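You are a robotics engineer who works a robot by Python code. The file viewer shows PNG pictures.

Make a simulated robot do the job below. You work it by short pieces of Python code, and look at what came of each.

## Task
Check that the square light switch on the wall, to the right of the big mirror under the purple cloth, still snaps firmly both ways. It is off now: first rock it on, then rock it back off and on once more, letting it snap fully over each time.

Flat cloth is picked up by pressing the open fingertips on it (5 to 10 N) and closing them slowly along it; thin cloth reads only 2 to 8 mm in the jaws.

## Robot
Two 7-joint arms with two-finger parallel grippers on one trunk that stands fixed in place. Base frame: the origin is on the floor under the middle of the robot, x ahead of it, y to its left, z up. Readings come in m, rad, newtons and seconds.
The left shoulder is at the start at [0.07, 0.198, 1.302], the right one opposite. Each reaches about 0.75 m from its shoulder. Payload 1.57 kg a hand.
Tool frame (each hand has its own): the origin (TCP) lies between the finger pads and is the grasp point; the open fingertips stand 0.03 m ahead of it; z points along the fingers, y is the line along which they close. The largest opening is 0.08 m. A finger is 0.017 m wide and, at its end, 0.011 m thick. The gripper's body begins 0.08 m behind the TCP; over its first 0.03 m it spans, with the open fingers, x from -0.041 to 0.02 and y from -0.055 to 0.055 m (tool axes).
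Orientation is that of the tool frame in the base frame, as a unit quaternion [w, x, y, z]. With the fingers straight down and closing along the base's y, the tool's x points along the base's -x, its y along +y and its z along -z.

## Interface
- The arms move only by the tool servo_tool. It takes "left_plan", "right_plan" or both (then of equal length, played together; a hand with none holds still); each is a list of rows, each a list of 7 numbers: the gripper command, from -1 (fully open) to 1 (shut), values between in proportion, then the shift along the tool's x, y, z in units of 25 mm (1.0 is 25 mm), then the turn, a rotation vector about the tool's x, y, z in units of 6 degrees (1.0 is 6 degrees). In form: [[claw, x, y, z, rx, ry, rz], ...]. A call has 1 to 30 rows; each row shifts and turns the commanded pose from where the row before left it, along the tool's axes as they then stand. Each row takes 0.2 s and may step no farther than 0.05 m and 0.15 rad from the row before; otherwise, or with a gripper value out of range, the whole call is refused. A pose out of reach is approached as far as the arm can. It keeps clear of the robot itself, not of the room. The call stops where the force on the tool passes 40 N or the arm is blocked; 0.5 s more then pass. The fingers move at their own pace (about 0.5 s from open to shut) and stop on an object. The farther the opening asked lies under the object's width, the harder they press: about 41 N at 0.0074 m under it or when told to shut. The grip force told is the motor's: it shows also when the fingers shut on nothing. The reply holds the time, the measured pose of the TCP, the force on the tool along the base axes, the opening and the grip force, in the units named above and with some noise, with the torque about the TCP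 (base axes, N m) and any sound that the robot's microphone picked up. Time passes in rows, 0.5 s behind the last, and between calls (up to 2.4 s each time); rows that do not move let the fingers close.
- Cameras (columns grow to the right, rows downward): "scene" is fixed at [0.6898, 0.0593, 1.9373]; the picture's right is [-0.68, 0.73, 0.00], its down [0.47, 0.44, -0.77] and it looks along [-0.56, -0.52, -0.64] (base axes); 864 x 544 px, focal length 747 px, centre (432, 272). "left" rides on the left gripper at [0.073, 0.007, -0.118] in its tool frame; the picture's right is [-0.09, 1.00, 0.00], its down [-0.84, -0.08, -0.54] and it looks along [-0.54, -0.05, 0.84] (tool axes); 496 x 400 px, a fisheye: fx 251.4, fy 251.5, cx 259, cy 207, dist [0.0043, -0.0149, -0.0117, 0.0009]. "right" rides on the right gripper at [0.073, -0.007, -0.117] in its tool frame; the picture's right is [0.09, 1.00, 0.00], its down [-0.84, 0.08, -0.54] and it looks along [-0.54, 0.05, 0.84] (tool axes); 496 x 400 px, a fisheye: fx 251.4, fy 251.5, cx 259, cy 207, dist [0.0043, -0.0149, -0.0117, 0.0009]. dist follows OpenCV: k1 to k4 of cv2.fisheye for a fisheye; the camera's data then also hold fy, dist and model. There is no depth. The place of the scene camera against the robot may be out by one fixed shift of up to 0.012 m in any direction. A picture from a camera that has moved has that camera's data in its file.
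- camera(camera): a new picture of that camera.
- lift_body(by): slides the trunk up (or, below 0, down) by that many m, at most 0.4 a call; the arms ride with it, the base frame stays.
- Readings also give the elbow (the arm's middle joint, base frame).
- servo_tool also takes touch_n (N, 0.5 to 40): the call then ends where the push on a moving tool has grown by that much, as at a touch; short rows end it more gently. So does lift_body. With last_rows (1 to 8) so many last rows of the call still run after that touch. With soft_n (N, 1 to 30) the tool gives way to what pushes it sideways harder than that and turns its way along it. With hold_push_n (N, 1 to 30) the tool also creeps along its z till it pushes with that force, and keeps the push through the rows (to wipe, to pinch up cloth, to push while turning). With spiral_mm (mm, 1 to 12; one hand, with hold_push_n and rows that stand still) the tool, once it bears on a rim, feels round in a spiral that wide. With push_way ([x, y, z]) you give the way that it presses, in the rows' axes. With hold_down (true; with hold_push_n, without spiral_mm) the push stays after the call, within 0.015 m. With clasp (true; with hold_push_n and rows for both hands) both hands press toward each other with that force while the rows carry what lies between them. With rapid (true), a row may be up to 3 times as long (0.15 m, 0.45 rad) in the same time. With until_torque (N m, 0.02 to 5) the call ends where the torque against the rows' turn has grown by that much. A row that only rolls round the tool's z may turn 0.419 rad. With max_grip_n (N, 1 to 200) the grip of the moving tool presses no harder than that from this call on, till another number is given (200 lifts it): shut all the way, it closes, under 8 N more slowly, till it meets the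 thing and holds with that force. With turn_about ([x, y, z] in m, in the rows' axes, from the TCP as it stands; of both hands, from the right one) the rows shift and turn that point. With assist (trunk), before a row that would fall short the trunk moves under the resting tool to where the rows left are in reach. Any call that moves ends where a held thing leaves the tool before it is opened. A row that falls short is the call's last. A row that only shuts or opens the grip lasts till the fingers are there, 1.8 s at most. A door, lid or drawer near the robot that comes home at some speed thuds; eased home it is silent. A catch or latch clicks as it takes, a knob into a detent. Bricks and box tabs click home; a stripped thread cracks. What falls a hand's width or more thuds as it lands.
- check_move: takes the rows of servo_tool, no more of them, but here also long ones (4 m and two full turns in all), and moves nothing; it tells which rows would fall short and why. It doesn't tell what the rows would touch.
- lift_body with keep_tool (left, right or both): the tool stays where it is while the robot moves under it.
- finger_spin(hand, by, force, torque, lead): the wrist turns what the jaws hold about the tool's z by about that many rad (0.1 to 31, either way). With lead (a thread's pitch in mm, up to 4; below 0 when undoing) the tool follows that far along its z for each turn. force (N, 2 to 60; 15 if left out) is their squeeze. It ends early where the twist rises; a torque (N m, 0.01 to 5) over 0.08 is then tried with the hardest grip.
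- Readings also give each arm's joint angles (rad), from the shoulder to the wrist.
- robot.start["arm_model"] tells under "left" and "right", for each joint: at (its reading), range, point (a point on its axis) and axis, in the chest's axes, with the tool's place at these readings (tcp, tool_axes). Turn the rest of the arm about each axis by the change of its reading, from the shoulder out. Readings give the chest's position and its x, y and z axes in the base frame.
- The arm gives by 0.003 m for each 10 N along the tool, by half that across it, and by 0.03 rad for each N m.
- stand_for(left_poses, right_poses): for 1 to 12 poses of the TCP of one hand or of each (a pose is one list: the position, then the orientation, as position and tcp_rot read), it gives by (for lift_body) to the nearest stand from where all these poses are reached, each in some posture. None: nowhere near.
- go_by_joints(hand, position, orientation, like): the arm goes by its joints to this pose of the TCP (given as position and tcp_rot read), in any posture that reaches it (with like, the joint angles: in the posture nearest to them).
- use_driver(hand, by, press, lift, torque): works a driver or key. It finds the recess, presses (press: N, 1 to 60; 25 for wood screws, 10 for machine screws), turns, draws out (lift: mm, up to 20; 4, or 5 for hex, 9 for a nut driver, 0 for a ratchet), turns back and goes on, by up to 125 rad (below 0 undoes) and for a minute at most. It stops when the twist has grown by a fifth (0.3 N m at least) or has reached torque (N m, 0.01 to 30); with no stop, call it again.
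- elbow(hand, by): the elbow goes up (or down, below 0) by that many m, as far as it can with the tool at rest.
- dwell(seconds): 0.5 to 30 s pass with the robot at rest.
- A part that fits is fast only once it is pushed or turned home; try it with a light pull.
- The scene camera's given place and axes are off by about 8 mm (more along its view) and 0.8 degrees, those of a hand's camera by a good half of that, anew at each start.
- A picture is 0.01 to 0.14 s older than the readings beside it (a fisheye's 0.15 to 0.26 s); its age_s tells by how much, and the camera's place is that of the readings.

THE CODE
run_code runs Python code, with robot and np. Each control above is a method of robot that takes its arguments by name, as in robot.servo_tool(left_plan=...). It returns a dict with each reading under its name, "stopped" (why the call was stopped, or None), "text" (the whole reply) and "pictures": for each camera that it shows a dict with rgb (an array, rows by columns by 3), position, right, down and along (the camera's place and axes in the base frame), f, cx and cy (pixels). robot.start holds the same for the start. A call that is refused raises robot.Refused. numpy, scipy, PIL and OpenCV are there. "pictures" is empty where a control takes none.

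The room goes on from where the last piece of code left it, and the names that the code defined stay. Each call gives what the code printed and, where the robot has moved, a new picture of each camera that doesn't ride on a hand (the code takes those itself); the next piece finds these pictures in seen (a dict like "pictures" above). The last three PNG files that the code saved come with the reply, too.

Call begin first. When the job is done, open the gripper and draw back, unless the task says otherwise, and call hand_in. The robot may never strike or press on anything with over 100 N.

Request:
begin()

```text
The code runs in /workdir/runs/start0.
clock: 0.0
left_position: [0.3267, -0.0534, 1.4464]
left_tcp_rot: [0.0, 0.0, 1.0, 0.0]
left_ft_force: [-0.6, 0.8, 0.6]
left_ft_torque: [-0.03, 0.04, 0.0]
left_width: 0.0799
left_grip_force: 0.0
left_joint angles: [2.595, 0.017, -1.513, 1.103, 2.531, -2.009, 1.349]
left_elbow: [0.1997, 0.178, 1.5179]
right_position: [0.0776, -0.4469, 1.4463]
right_tcp_rot: [-0.001, 0.0, 1.0, 0.001]
right_ft_force: [-0.3, -0.1, -0.6]
right_ft_torque: [0.04, 0.01, 0.03]
right_width: 0.08
right_grip_force: 0.1
right_joint angles: [2.59, -0.047, 0.792, 1.588, 0.382, 1.962, 0.878]
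right_elbow: [0.1838, -0.2057, 1.5247]
trunk travel left (down, up): [-0.875, 0.065]
chest position: [0.0027, -0.0021, 1.3015]
chest axes: [[1.0, 0.0004, -0.0013], [-0.0004, 1.0, 0.0012], [0.0013, -0.0011, 1.0]]
at 0 s; pictures: scene
```

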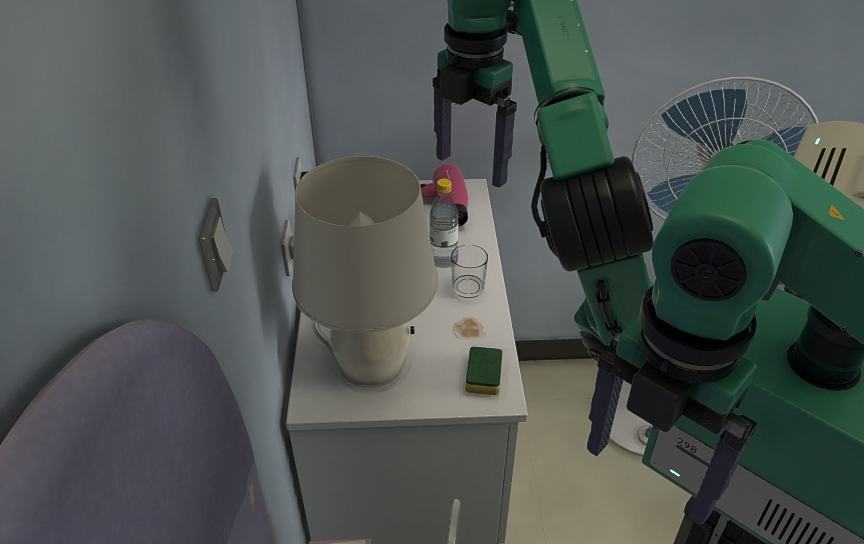

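```python
from PIL import Image
import cv2
print(robot.start.keys())
print(robot.start['arm_model'])
s=robot.start['pictures']['scene']
print({k:v for k,v in s.items() if k!='rgb'})
Image.fromarray(s['rgb']).crop((150,130,370,330)).resize((1100,1000),Image.LANCZOS).save('crop.png')
for h in ['left','right']:
    r=robot.camera(camera=h)
    p=r['pictures'][h]
    print({k:v for k,v in p.items() if k!='rgb'})
    Image.fromarray(p['rgb']).resize((992,800),Image.LANCZOS).save(h+'.png')
```

```text
dict_keys(['stopped', 'text', 'clock', 'left_position', 'left_tcp_rot', 'left_ft_force', 'left_ft_torque', 'left_width', 'left_grip_force', 'left_joint angles', 'left_elbow', 'right_position', 'right_tcp_rot', 'right_ft_force', 'right_ft_torque', 'right_width', 'right_grip_force', 'right_joint angles', 'right_elbow', 'trunk travel left (down, up)', 'chest position', 'chest axes', 'pictures', 'arm_model'])
{'left': {'at': [2.59461, 0.01833, -1.51337, 1.10322, 2.53125, -2.00975, 1.34914], 'range': [[-1.15192, 2.96706], [-0.40143, 2.56563], [-2.56563, 2.56563], [0.03491, 2.51327], [-2.86234, 2.86234], [-2.00713, 2.00713], [-3.00197, 3.00197]], 'point': [[0.0683, 0.135, 0.0002], [0.0683, 0.1999, 0.0002], [0.1072, 0.2013, 0.0642], [0.1968, 0.1769, 0.215], [0.2283, 0.1094, 0.2745], [0.3228, -0.049, 0.3574], [0.3229, -0.0491, 0.3024]], 'axis': [[0.0, -1.0, 0.0012], [-0.8547, 0.0006, 0.5191], [-0.519, -0.0193, -0.8546], [0.8539, -0.058, -0.5172], [-0.1986, 0.8823, -0.4268], [-0.9755, -0.2202, -0.0014], [-0.0018, 0.0017, 1.0]], 'slides': [False, False, False, False, False, False, False], 'tcp': [0.3232, -0.0494, 0.1474], 'tool_axes': [[-1.0, -0.0004, -0.0018], [-0.0004, 1.0, -0.0017], [0.0018, -0.0017, -1.0]]}, 'right': {'at': [2.59024, -0.04712, 0.79151, 1.58877, 0.38293, 1.96123, 0.8786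], 'range': [[-1.15192, 2.96706], [-0.40143, 2.56563], [-2.56563, 2.56563], [0.03491, 2.51327], [-2.86234, 2.86234], [-2.00713, 2.00713], [-3.00197, 3.00197]], 'point': [[0.0683, -0.132, 0.0005], [0.0683, -0.1969, 0.0006], [0.1074, -0.1933, 0.0644], [0.1826, -0.2046, 0.2244], [0.1429, -0.2685, 0.283], [0.0725, -0.443, 0.3571], [0.0726, -0.4431, 0.3021]], 'axis': [[0.0, -1.0, 0.0012], [0.8525, -0.0006, -0.5227], [0.5221, 0.048, 0.8515], [0.6238, -0.7023, -0.3429], [-0.5908, -0.711, 0.3814], [0.7698, -0.6383, 0.0026], [0.0015, -0.0023, -1.0]], 'slides': [False, False, False, False, False, False, False], 'tcp': [0.0728, -0.4435, 0.1471], 'tool_axes': [[-1.0, 0.0, -0.0015], [0.0, 1.0, -0.0023], [0.0015, -0.0023, -1.0]]}}
{'position': array([0.6898, 0.0593, 1.9373]), 'right': array([-0.6805,  0.7328,  0.    ]), 'down': array([ 0.4714,  0.4378, -0.7655]), 'along': array([-0.561 , -0.5209, -0.6434]), 'f': 747.3, 'cx': 432.0, 'cy': 272.0, 'age_s': 0.057}
{'position': array([ 0.2546, -0.0456,  1.5655]), 'right': array([0.0922, 0.9957, 0.0011]), 'down': array([ 0.8379, -0.0781,  0.5402]), 'along': array([ 0.538 , -0.0489, -0.8416]), 'f': 251.4, 'cx': 259.0, 'cy': 207.0, 'fy': 251.5, 'dist': array([ 0.0043, -0.0149, -0.0117,  0.0009]), 'model': 'fisheye', 'age_s': 0.228}
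{'position': array([ 0.003 , -0.4515,  1.5651]), 'right': array([-0.0911,  0.9958, -0.0012]), 'down': array([0.837 , 0.0771, 0.5417]), 'along': array([ 0.5395,  0.0483, -0.8406]), 'f': 251.4, 'cx': 259.0, 'cy': 207.0, 'fy': 251.5, 'dist': array([ 0.0043, -0.0149, -0.0117,  0.0009]), 'model': 'fisheye', 'age_s': 0.202}
at 0 s; pictures: crop.png, left.png, right.png
```

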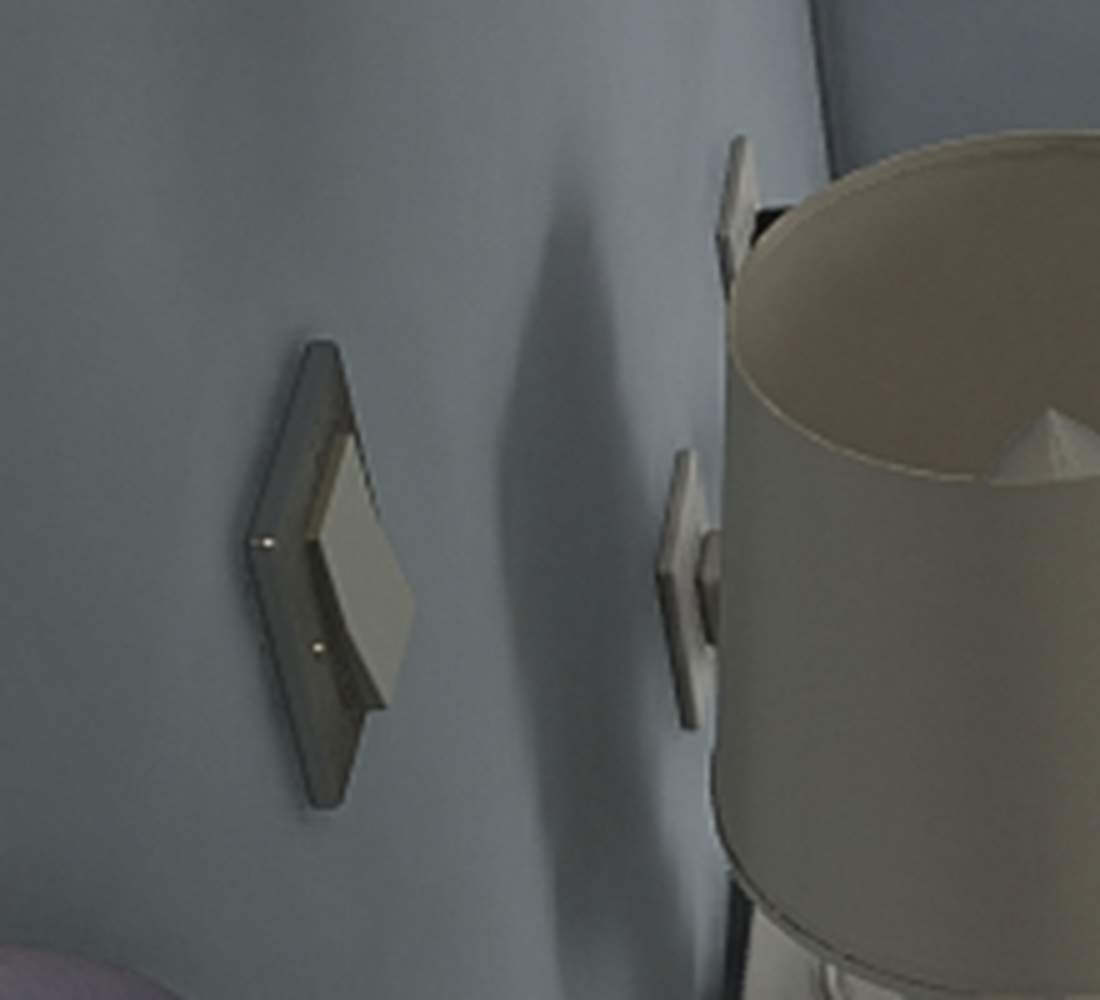

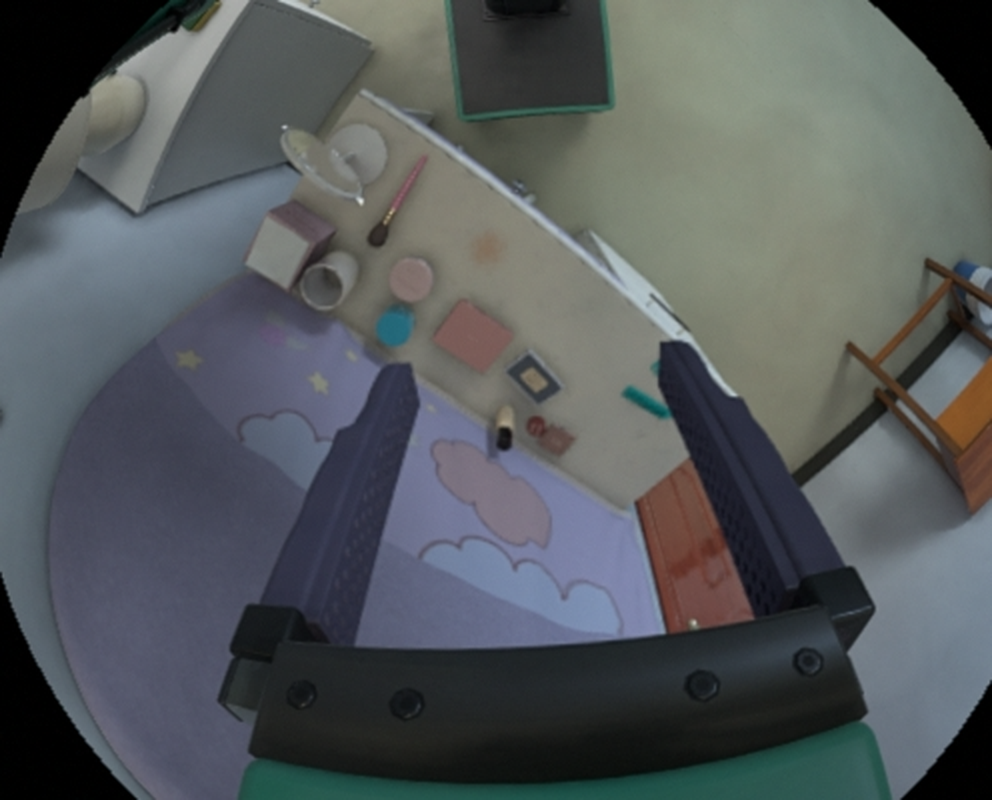

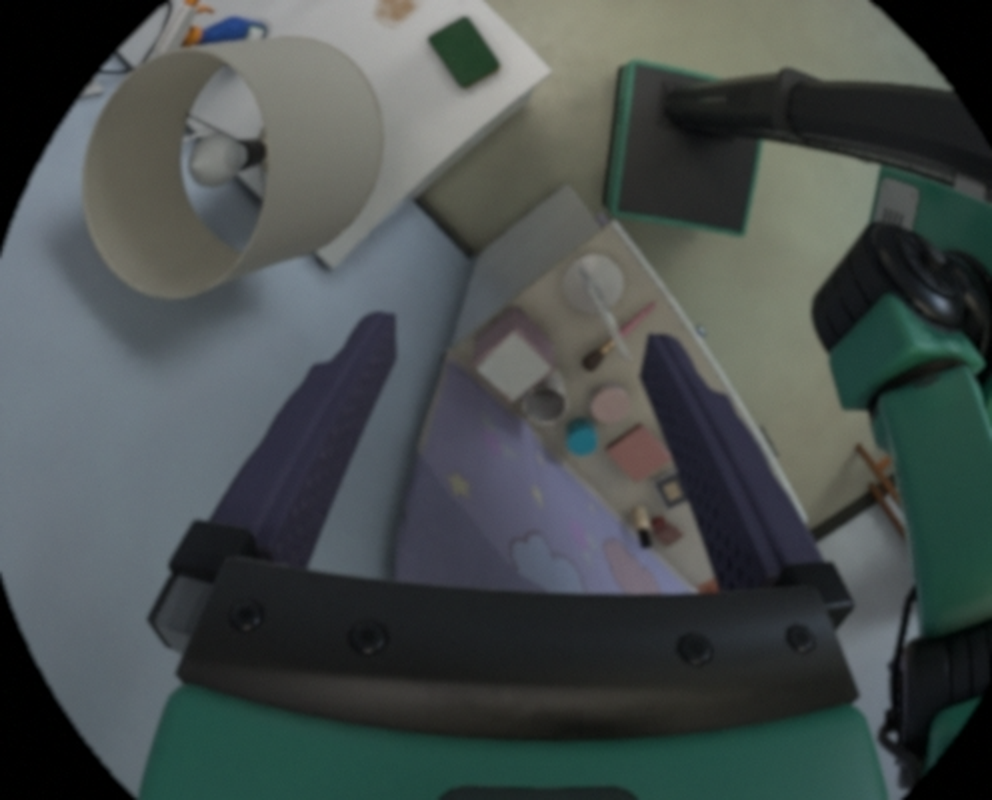

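```python
from scipy.spatial.transform import Rotation as Rot
def ray(p,u,v):
    if p.get('model')=='fisheye':
        K=np.array([[p['f'],0,p['cx']],[0,p['fy'],p['cy']],[0,0,1]])
        xd=(u-p['cx'])/p['f']; yd=(v-p['cy'])/p['fy']; td=np.hypot(xd,yd); k=p['dist']; t=td
        for i in range(30):
            t=td/(1+k[0]*t**2+k[1]*t**4+k[2]*t**6+k[3]*t**8)
        d=np.array([np.sin(t)*xd/max(td,1e-9),np.sin(t)*yd/max(td,1e-9),np.cos(t)])
    else:
        d=np.array([(u-p['cx'])/p['f'],(v-p['cy'])/p['f'],1])
    d=d[0]*np.array(p['right'])+d[1]*np.array(p['down'])+d[2]*np.array(p['along'])
    return np.array(p['position']),d/np.linalg.norm(d)
def proj(p,X):
    d=np.array(X)-p['position']; x,y,z=d@p['right'],d@p['down'],d@p['along']
    if p.get('model')=='fisheye':
        r=np.hypot(x,y); t=np.arctan2(r,z); k=p['dist']; td=t*(1+k[0]*t**2+k[1]*t**4+k[2]*t**6+k[3]*t**8)
        return np.array([p['cx']+p['f']*td*x/r,p['cy']+p['fy']*td*y/r])
    return np.array([p['cx']+p['f']*x/z,p['cy']+p['f']*y/z])
def tri(rays):
    A=np.zeros((3,3));b=np.zeros(3)
    for o,d in rays:
        M=np.eye(3)-np.outer(d,d);A+=M;b+=M@o
    X=np.linalg.solve(A,b)
    return X,[np.linalg.norm(np.cross(X-o,d)) for o,d in rays]
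def atz(r,z):
    o,d=r; return o+d*(z-o[2])/d[2]
np.set_printoptions(precision=4,suppress=True)
S0=s
L0=robot.camera(camera='left')['pictures']['left']
R0=robot.camera(camera='right')['pictures']['right']
print('sponge',tri([ray(S0,485,366),ray(R0,232,26)]))
print('corner front',tri([ray(S0,527,416),ray(R0,275,36)]))
print('corner wall',tri([ray(S0,287,424),ray(R0,164,133),ray(L0,69,106)]))
print('lamp top',tri([ray(S0,358,190),ray(R0,87,87)]))
print('bulb',tri([ray(S0,360,222),ray(R0,107,80)]))
for uv in [(527,416),(487,180),(287,424)]:
    print(atz(ray(S0,*uv),0.8))
print(ray(S0,216,245))
```

```text
sponge (array([-0.0948, -0.5304,  0.8826]), [np.float64(0.0005919890737318791), np.float64(0.0005919890737315711)])
corner front (array([-0.0806, -0.4165,  0.8422]), [np.float64(0.0004777331268780539), np.float64(0.00047773312687803075)])
corner wall (array([ 0.2336, -0.7326,  0.8219]), [np.float64(0.009986151637810163), np.float64(0.0032678674512883034), np.float64(0.012302397219837979)])
lamp top (array([ 0.0296, -0.7043,  1.2562]), [np.float64(0.01208813061940699), np.float64(0.012088130619407085)])
bulb (array([ 0.0277, -0.7076,  1.1915]), [np.float64(0.011142564794130979), np.float64(0.011142564794131239)])
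[-0.1107 -0.4345  0.8   ]
[-0.6959 -1.0194  0.8   ]
[ 0.2158 -0.7577  0.8   ]
(array([0.6898, 0.0593, 1.9373]), array([-0.3661, -0.7187, -0.5912]))
at 0 s; pictures: none, as the robot has not moved
```

```python
state=dict(robot.start)
def upd(r):
    for k,v in r.items():
        if k!='pictures': state[k]=v
    return r
def pose(h='right'):
    q=state[h+'_tcp_rot']; return np.array(state[h+'_position'],float),Rot.from_quat([q[1],q[2],q[3],q[0]])
def quat(R):
    q=R.as_quat(); return [q[3],q[0],q[1],q[2]]
def frame(z,x):
    z=np.array(z,float);z/=np.linalg.norm(z);x=np.array(x,float);x-=z*(x@z);x/=np.linalg.norm(x)
    return Rot.from_matrix(np.c_[x,np.cross(z,x),z])
def rows_to(P,R,g,h='right',step=0.02,astep=0.08,start=None):
    p0,R0_=start if start is not None else pose(h)
    P=np.array(P,float); rv=(R0_.inv()*R).as_rotvec()
    n=int(max(1,np.ceil(np.linalg.norm(P-p0)/step),np.ceil(np.linalg.norm(rv)/astep)))
    rows=[];Rc=R0_
    for i in range(n):
        d=Rc.inv().apply((P-p0)/n)
        rows.append([g]+list(d/0.025)+list(rv/n/np.radians(6)))
        Rc=Rc*Rot.from_rotvec(rv/n)
    return [[float(a) for a in r] for r in rows]
def show(r,h='right'):
    print('stopped:',r['stopped'])
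    for k in ['position','tcp_rot','ft_force','ft_torque','width','joint angles','elbow']:
        print(' ',k,r.get(h+'_'+k))
    for l in r['text'].split('\n'):
        if not l.startswith(('left_','right_','chest axes')): print(' |',l)
n=np.array([0.7071,-0.7071,0]);up=np.array([0,0,1.])
Rv=frame(n*0.707-up*0.707,-up)
rows=rows_to([0.17,-0.47,1.47],Rv,-1)
print(len(rows));print(robot.check_move(right_plan=rows)['text'])
print(tri([ray(S0,216,245),ray(L0,0,208)]))
```

```text
14
every row is in reach
(array([ 0.3538, -0.6129,  1.3419]), [np.float64(0.036398541837268504), np.float64(0.03639854183726842)])
at 0 s; pictures: scene
```

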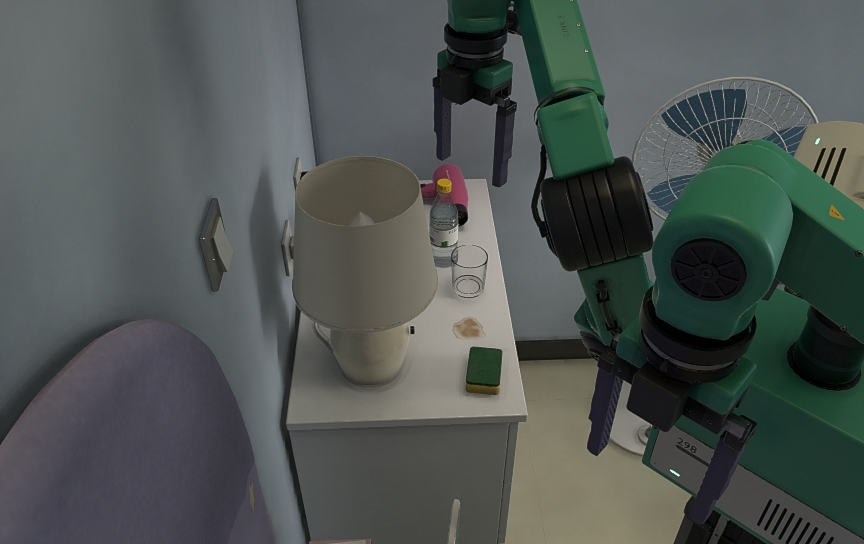

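```python
r=upd(robot.servo_tool(right_plan=rows));show(r)
def snap(h='right',name=None):
    p=upd(robot.camera(camera=h))['pictures'][h]
    Image.fromarray(p['rgb']).resize((992,800),Image.LANCZOS).save((name or h)+'.png')
    return p
R1=snap()
```

```text
stopped: None
  position [0.1692, -0.4694, 1.4705]
  tcp_rot [0.354, 0.353, 0.853, -0.148]
  ft_force [-0.3, 0.5, 0.2]
  ft_torque [0.0, 0.01, -0.03]
  width 0.08
  joint angles [2.365, -0.262, 0.675, 2.11, 1.112, 1.759, 1.684]
  elbow [0.2287, -0.1492, 1.4938]
 | clock: 3.3
 | right joints allow a turn about the tool's z of: [1.396, -0.524]
 | trunk travel left (down, up): [-0.875, 0.065]
 | chest position: [0.0024, -0.0015, 1.3018]
at 3 s; pictures: scene, right.png
```

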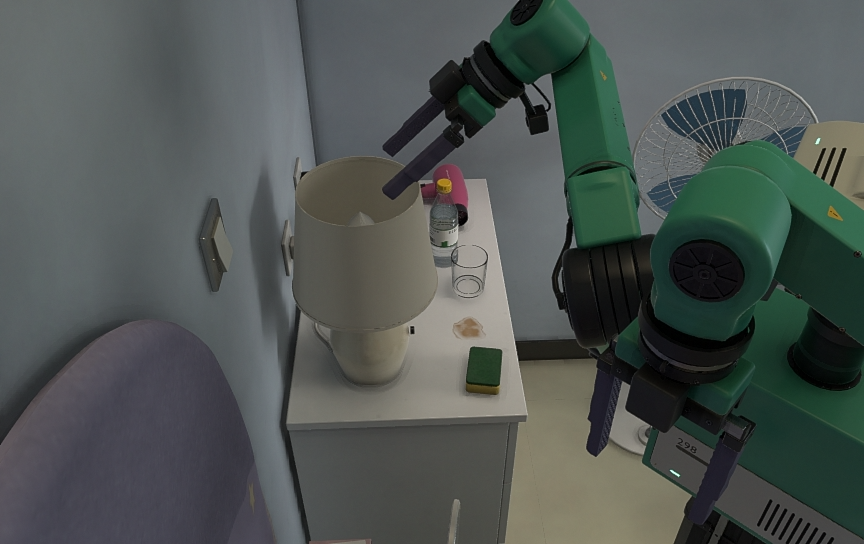

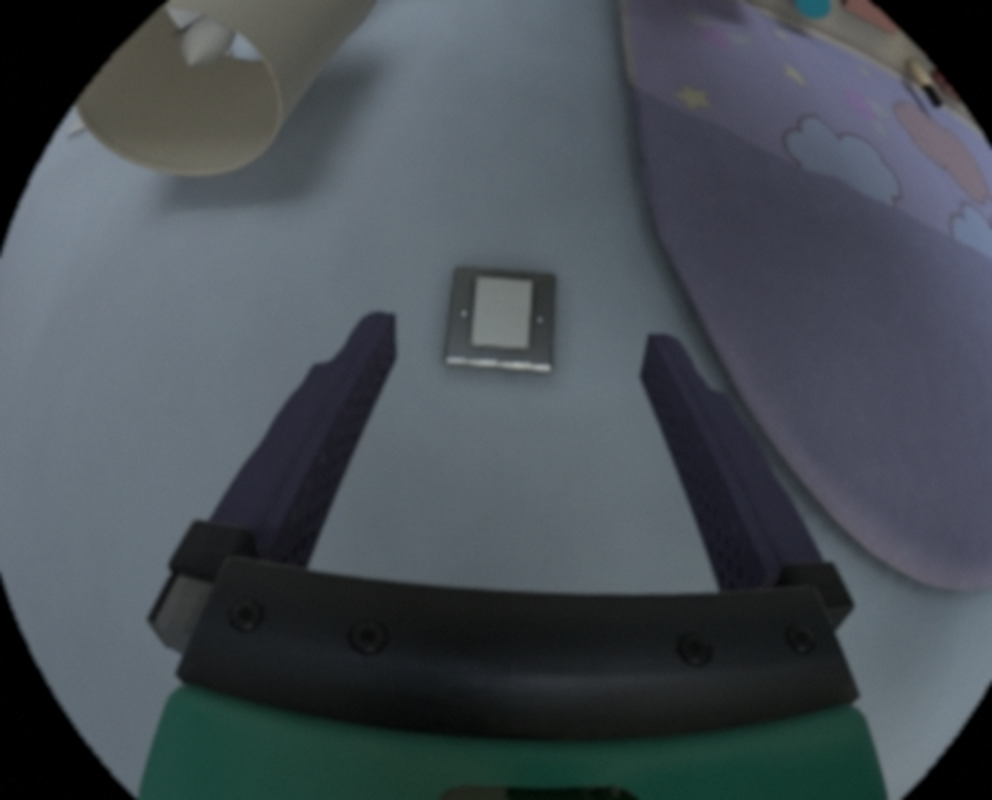

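```python
def crop(p,c,half=40,sc=12,name='crop',gain=1.0):
    u0,v0=int(c[0]-half),int(c[1]-half)
    im=np.clip(p['rgb'].astype(float)*gain,0,255).astype(np.uint8)
    Image.fromarray(im).crop((u0,v0,u0+2*half,v0+2*half)).resize((2*half*sc,2*half*sc),Image.BICUBIC).save(name+'.png')
    print(name,'origin',u0,v0,'scale',sc)
crop(R1,(250,160),gain=1.6)
crop(seen['scene'],(216,245),half=55,sc=9,name='c2',gain=1.6)
# plate corners: scene top-far(214.5,198), top-near(200.5,238), bottom-near(215,291)
print(tri([ray(S0,214,199),ray(R1,222.5,182)]))
print(tri([ray(S0,201.5,238),ray(R1,275.5,186)]))
print(tri([ray(S0,216,291),ray(R1,278,137)]))
print(tri([ray(S0,213.6,259.4),ray(R1,270.3,160)]))
```

```text
crop origin 210 120 scale 12
c2 origin 161 190 scale 9
(array([ 0.3037, -0.6748,  1.3926]), [np.float64(0.006446348081772988), np.float64(0.006446348081772756)])
(array([ 0.3611, -0.6153,  1.393 ]), [np.float64(0.0070763900738939345), np.float64(0.007076390073894036)])
(array([ 0.3589, -0.6138,  1.3087]), [np.float64(0.00759431443502304), np.float64(0.007594314435023115)])
(array([ 0.3499, -0.6195,  1.3519]), [np.float64(0.006836384654114854), np.float64(0.006836384654114796)])
at 3 s; pictures: crop.png, c2.png
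```

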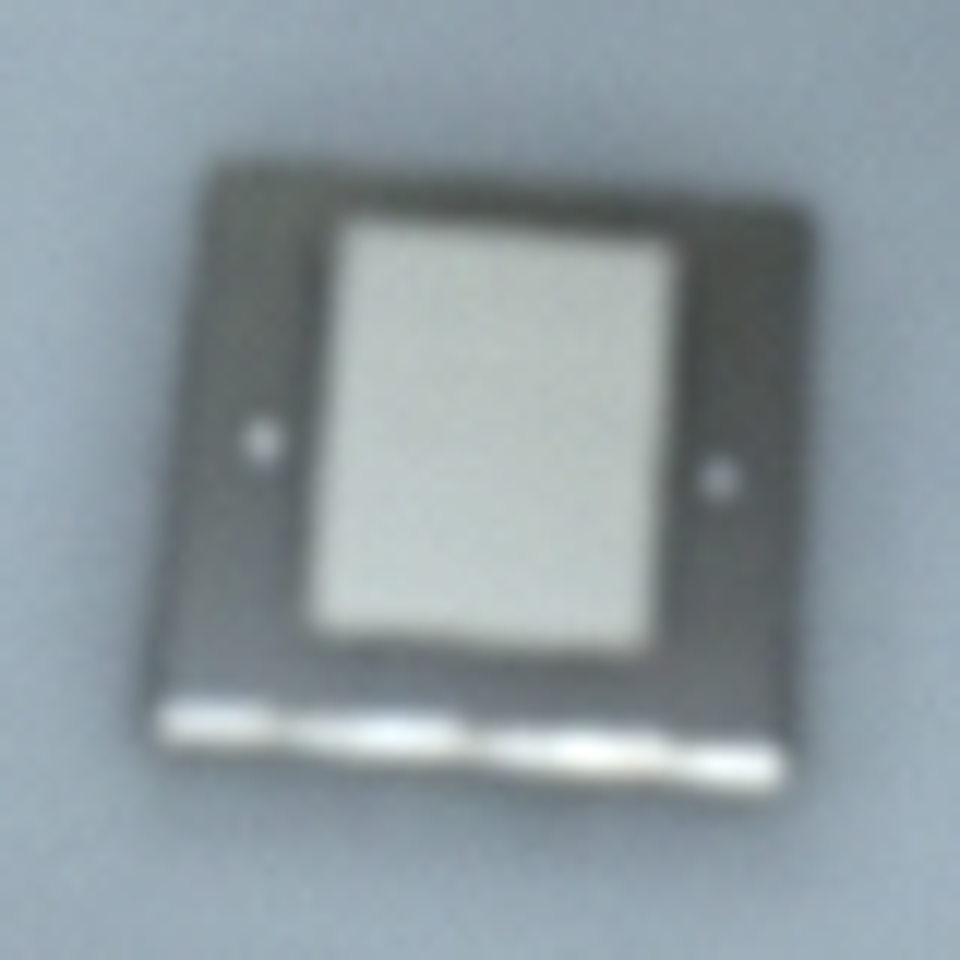

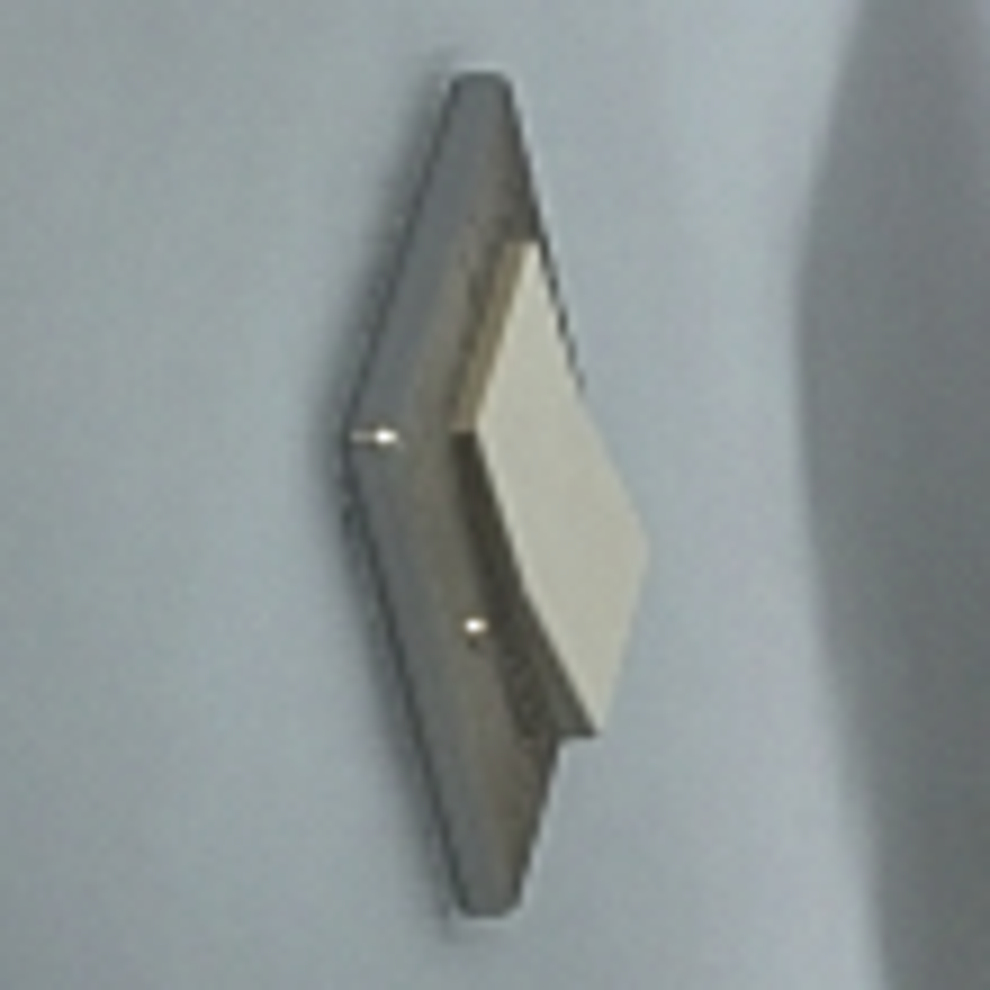

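```python
C=np.array([0.330,-0.645,1.351])
for tilt in [0,10,20]:
    a=np.radians(tilt)
    Rp=frame(n*np.cos(a)-up*np.sin(a),-up)
    zt=Rp.apply([0,0,1])
    P1=C-n*0.10-zt*0.03
    rows=rows_to(P1,Rp,-1,step=0.025,astep=0.1)
    P2=C-zt*0.03-up*0.02
    rows2=rows_to(P2,Rp,-1,start=(P1,Rp))
    print(tilt,len(rows),robot.check_move(right_plan=rows+rows2)['text'])
```

```text
0 8 right hand would fall short: row 4, 5, 6, 7, 8 (row 4: joint 4 at its end (1 is at the shoulder); short by 0.013 m and 0.07 rad; another posture of the arm reaches the last pose; with assist the robot looks for a place from which the rows are in reach)
10 7 right hand would fall short: row 4, 5, 6, 7 (row 4: joint 4 at its end (1 is at the shoulder); short by 0.007 m and 0.035 rad; another posture of the arm reaches the last pose; with assist the robot looks for a place from which the rows are in reach)
20 7 every row is in reach
at 3 s; pictures: scene
```

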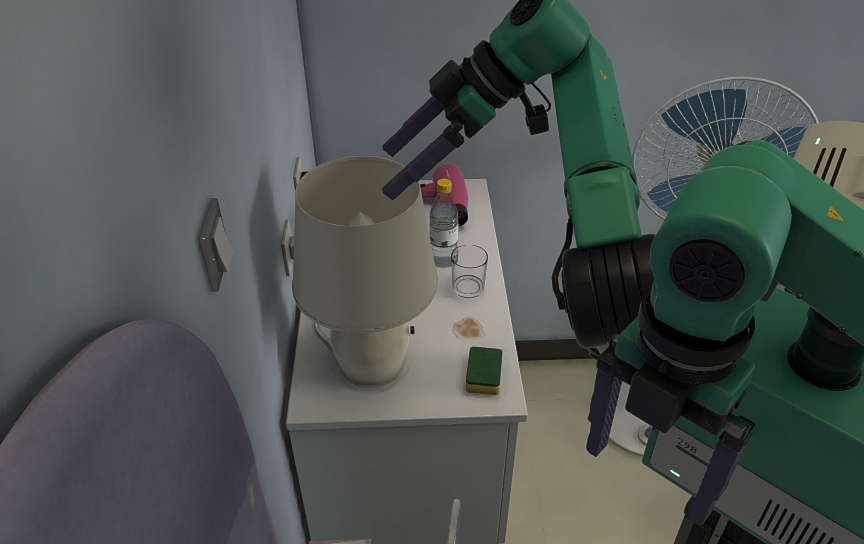

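```python
r=upd(robot.servo_tool(right_plan=rows_to(P1,Rp,-1,step=0.015,astep=0.06)));show(r)
robot.dwell(seconds=0.5)
R2=snap()
print(proj(R2,C))
crop(R2,proj(R2,C),half=60,sc=8,gain=1.5)
```

```text
stopped: None
  position [0.239, -0.5527, 1.362]
  tcp_rot [0.528, 0.315, 0.757, -0.219]
  ft_force [-0.1, -0.3, 0.5]
  ft_torque [0.02, 0.02, -0.02]
  width 0.08
  joint angles [1.508, 0.169, 1.182, 2.512, 2.583, 1.99, 1.735]
  elbow [0.3126, -0.2656, 1.2994]
 | clock: 6.9
 | right joints allow a turn about the tool's z of: [1.222, -4.712]
 | trunk travel left (down, up): [-0.875, 0.065]
 | chest position: [0.0023, -0.0019, 1.3004]
[255.3255 166.8344]
crop origin 195 106 scale 8
at 7 s; pictures: scene, right.png, crop.png
```

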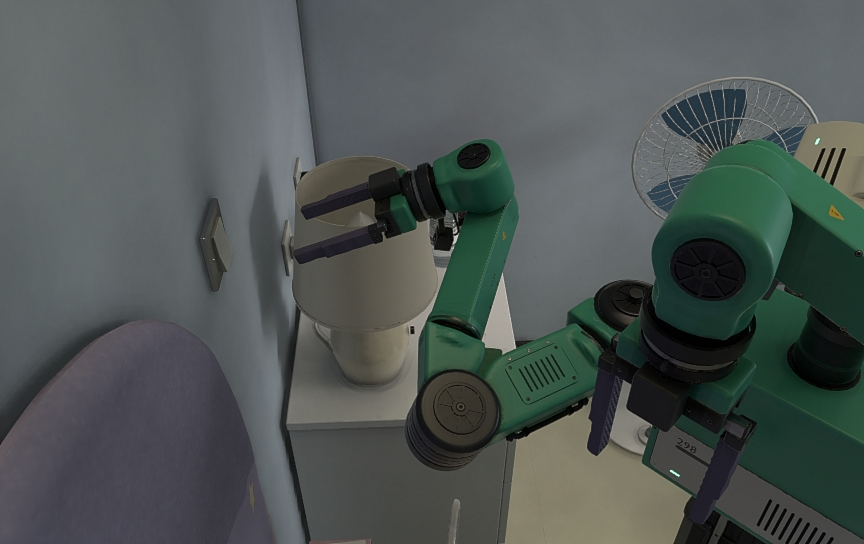

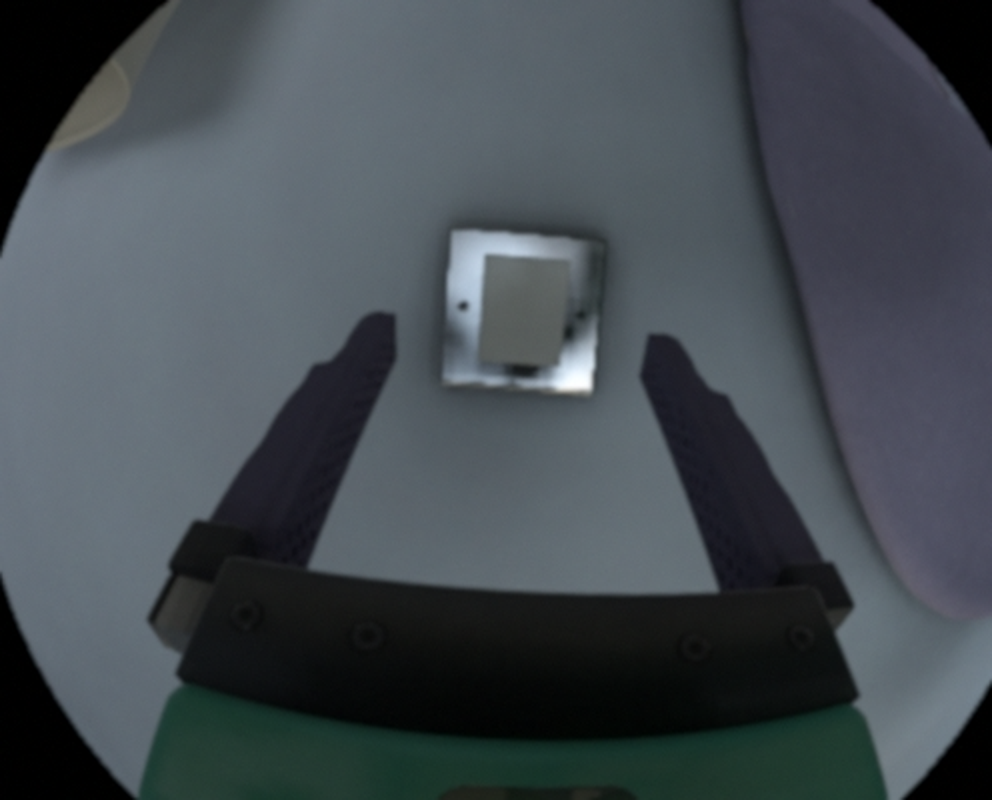

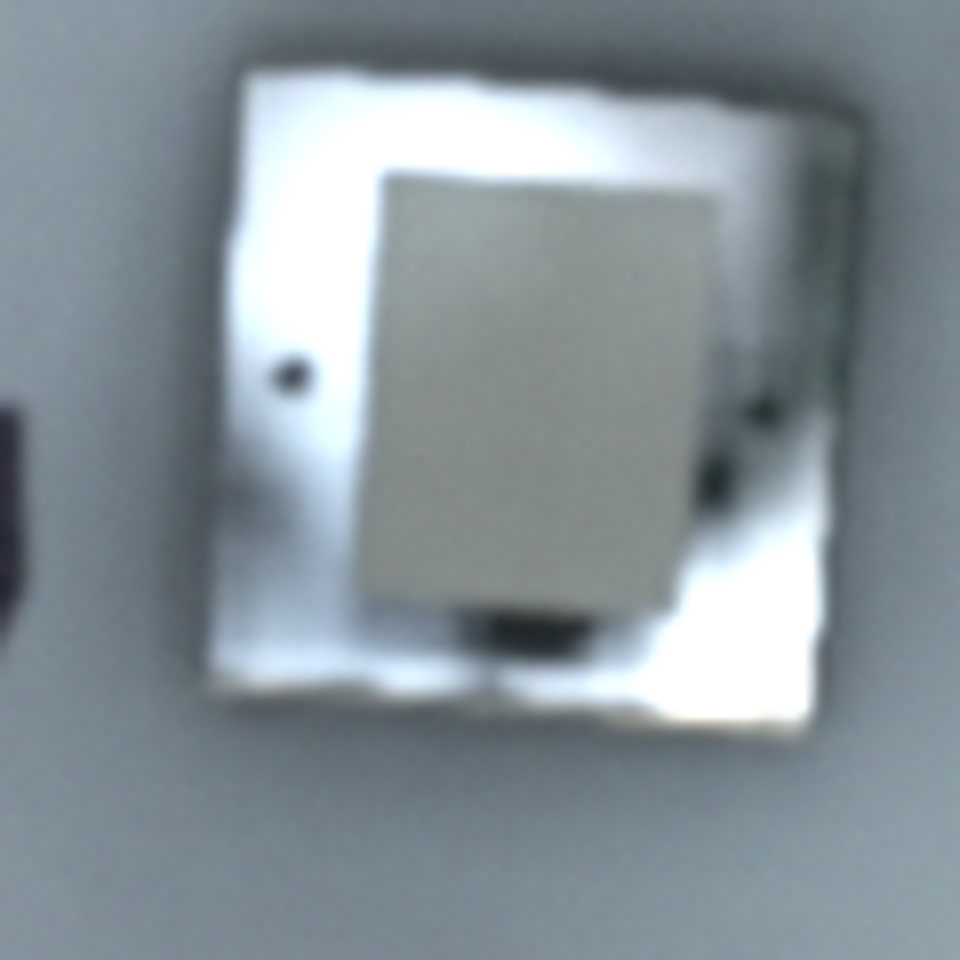

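```python
f1=lambda x,y:(210+x/12-0.5,120+y/12-0.5)
f2=lambda x,y:(195+x/8-0.5,106+y/8-0.5)
fs=lambda x,y:(161+x/9-0.5,190+y/9-0.5)
pts={'screwL':((262,441),(292,376),None),'screwR':((718,478),(765,411),(474,626)),
'rk_lowL':((338,217),(383,172),(650,545)),'rk_lowR':((680,240),(720,196),(598,735)),
'rk_topL':((308,635),(355,598),(535,242)),'rk_topR':((654,652),(675,614),(476,430))}
t=np.array([0.7071,0.7071,0])
for k,(a,b,c) in pts.items():
    X,e=tri([ray(R1,*f1(*a)),ray(R2,*f2(*b))])
    print(k,X,'n,t',round(X@n,4),round(X@t,4),np.array(e))
    if c:
        X,e=tri([ray(R1,*f1(*a)),ray(R2,*f2(*b)),ray(S0,*fs(*c))]);print('   w/scene',X,'n,t',round(X@n,4),round(X@t,4),np.array(e))
p,R=pose()
for y in (-0.04,0.04):
  for x in (-0.0085,0.0085):
    print(x,y,2*proj(R2,p+R.apply([x,y,0.03])))
S2=seen['scene']
for y in (-0.045,0.045): print(proj(S2,p+R.apply([0,y,0.03])))
crop(S2,(310,235),half=45,sc=11,name='c2',gain=1.6)
```

```text
screwL [ 0.3188 -0.6733  1.3378] n,t 0.7015 -0.2507 [0. 0.]
screwR [ 0.3646 -0.6278  1.3373] n,t 0.7017 -0.1861 [0.0012 0.0012]
   w/scene [ 0.3516 -0.622   1.345 ] n,t 0.6885 -0.1912 [0.0032 0.0091 0.0119]
rk_lowL [ 0.3143 -0.6554  1.3102] n,t 0.6856 -0.2412 [0.0015 0.0015]
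   w/scene [ 0.3066 -0.6518  1.3176] n,t 0.6777 -0.2441 [0.0035 0.0081 0.0115]
rk_lowR [ 0.3464 -0.6233  1.3093] n,t 0.6856 -0.1958 [0. 0.]
   w/scene [ 0.3369 -0.6201  1.3173] n,t 0.6767 -0.2003 [0.0049 0.0078 0.0122]
rk_topL [ 0.3227 -0.6625  1.3676] n,t 0.6966 -0.2403 [0.0009 0.0009]
   w/scene [ 0.3133 -0.657   1.3734] n,t 0.6861 -0.243 [0.0031 0.0081 0.011 ]
rk_topR [ 0.3544 -0.6303  1.3661] n,t 0.6963 -0.1951 [0.0002 0.0002]
   w/scene [ 0.3436 -0.6259  1.3724] n,t 0.6855 -0.1996 [0.0046 0.008  0.0118]
-0.0085 -0.04 [398.5159 367.4984]
0.0085 -0.04 [397.5525 321.6282]
-0.0085 0.04 [629.2655 386.2514]
0.0085 0.04 [639.1349 342.1658]
[301.603  226.0681]
[294.3025 269.8899]
c2 origin 265 190 scale 11
at 7 s; pictures: c2.png
```

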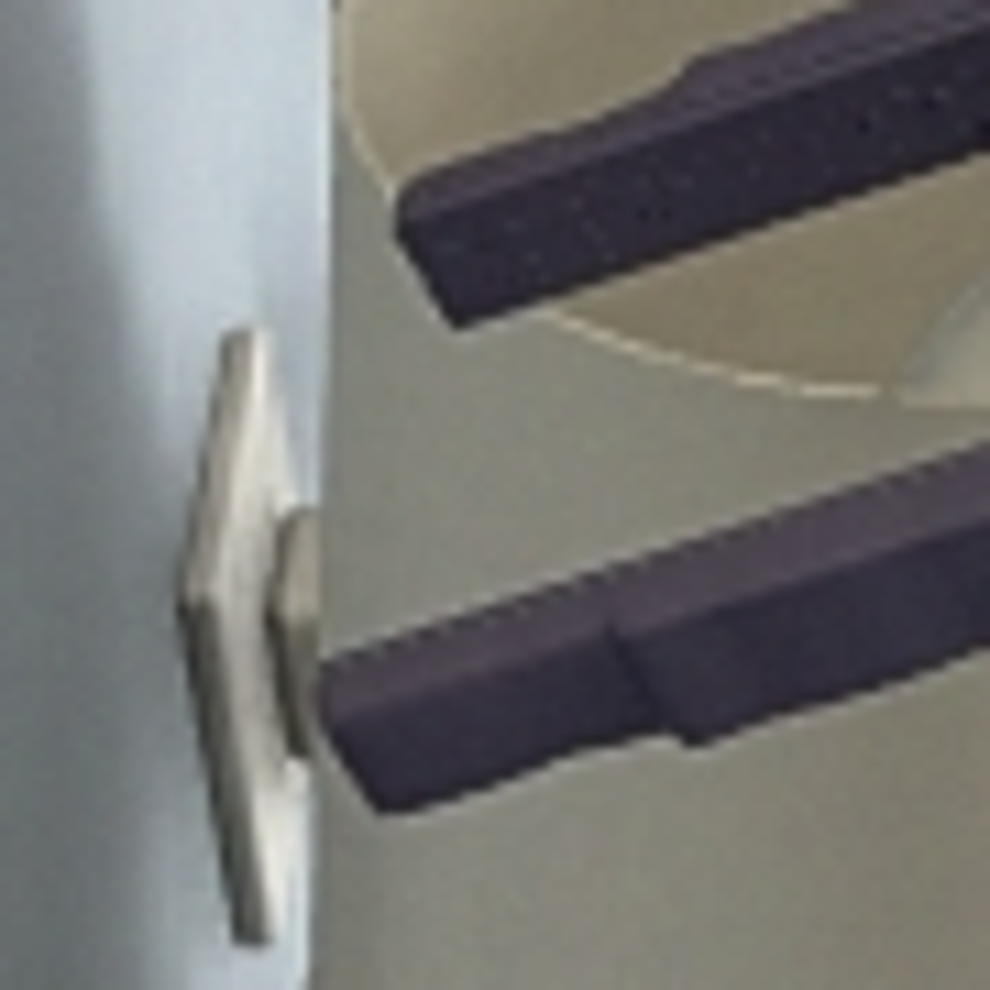

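```python
def W(nn,tt,z): return n*nn+t*tt+up*z
def Rt(deg):
    a=np.radians(deg); return frame(n*np.cos(a)-up*np.sin(a),-up)
def tcp(nn,tt,z,R): return W(nn,tt,z)-R.apply([0,0,0.03])
for tilt in [0,5,10,15]:
    Rp=Rt(tilt); st=pose(); allr=[]
    for w in [(0.66,-0.218,1.322),(0.70,-0.218,1.322),(0.665,-0.218,1.322),(0.665,-0.218,1.36),(0.70,-0.218,1.36)]:
        P=tcp(*w,Rp); rr=rows_to(P,Rp,1,start=st); allr+=rr; st=(P,Rp)
    print(tilt,len(allr),robot.check_move(right_plan=allr)['text'])
print('cloth star',tri([ray(R1,346.5,48.5),ray(L0,94,180),ray(R0,229,243)]))
```

```text
0 13 every row is in reach
5 12 every row is in reach
10 12 every row is in reach
15 12 every row is in reach
cloth star (array([ 0.452 , -0.4954,  1.0579]), [np.float64(0.003029087380145509), np.float64(0.003219325636836673), np.float64(0.003668764370770968)])
at 7 s; pictures: scene
```

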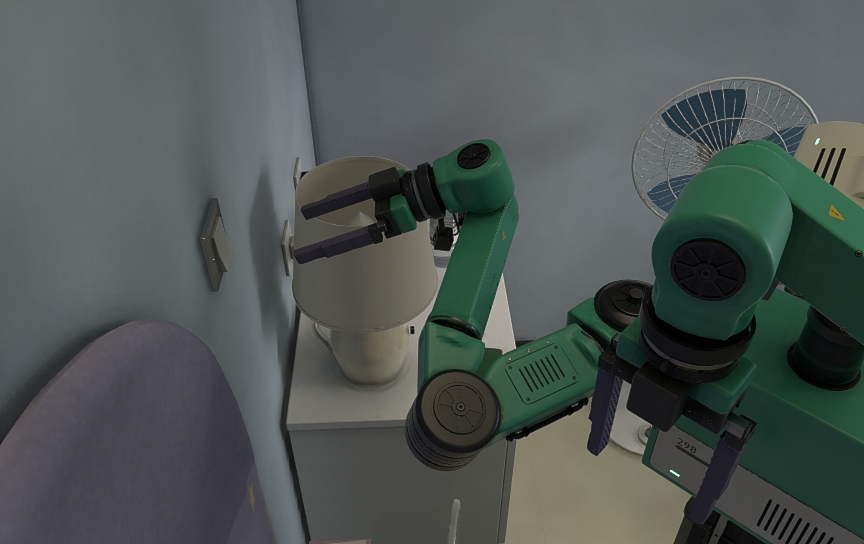

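```python
Rp=Rt(0)
r=upd(robot.servo_tool(right_plan=[[1,0,0,0,0,0,0]]))
r=upd(robot.servo_tool(right_plan=rows_to(tcp(0.66,-0.218,1.322,Rp),Rp,1,step=0.008,astep=0.04)+[[1,0,0,0,0,0,0]]*2,touch_n=5));show(r)
def tip():
    p,R=pose();X=p+R.apply([0,0,0.03]);print('tip n,t,z',round(X@n,4),round(X@t,4),round(X[2],4),'zaxis',R.apply([0,0,1]));return X
tip()
R3=snap()
crop(R3,(259,170),half=80,sc=6,gain=1.5)
S3=robot.camera(camera='scene')['pictures']['scene']
crop(S3,(226,245),half=55,sc=9,name='c2',gain=1.6)
```

```text
stopped: None
  position [0.2912, -0.5986, 1.321]
  tcp_rot [0.65, 0.272, 0.655, -0.272]
  ft_force [1.0, -0.9, 0.2]
  ft_torque [0.05, 0.0, 0.01]
  width 0.0002
  joint angles [2.587, 0.028, 1.984, 2.428, 2.861, 1.285, 0.593]
  elbow [0.2108, -0.2314, 1.5072]
 | clock: 12.5
 | right joints allow a turn about the tool's z of: [2.618, -3.665]
 | trunk travel left (down, up): [-0.875, 0.065]
 | chest position: [0.0023, -0.0017, 1.3007]
tip n,t,z 0.6592 -0.2175 1.3208 zaxis [ 0.7039 -0.7103 -0.0065]
crop origin 179 90 scale 6
c2 origin 171 190 scale 9
at 12 s; pictures: scene, right.png, crop.png, c2.png
```

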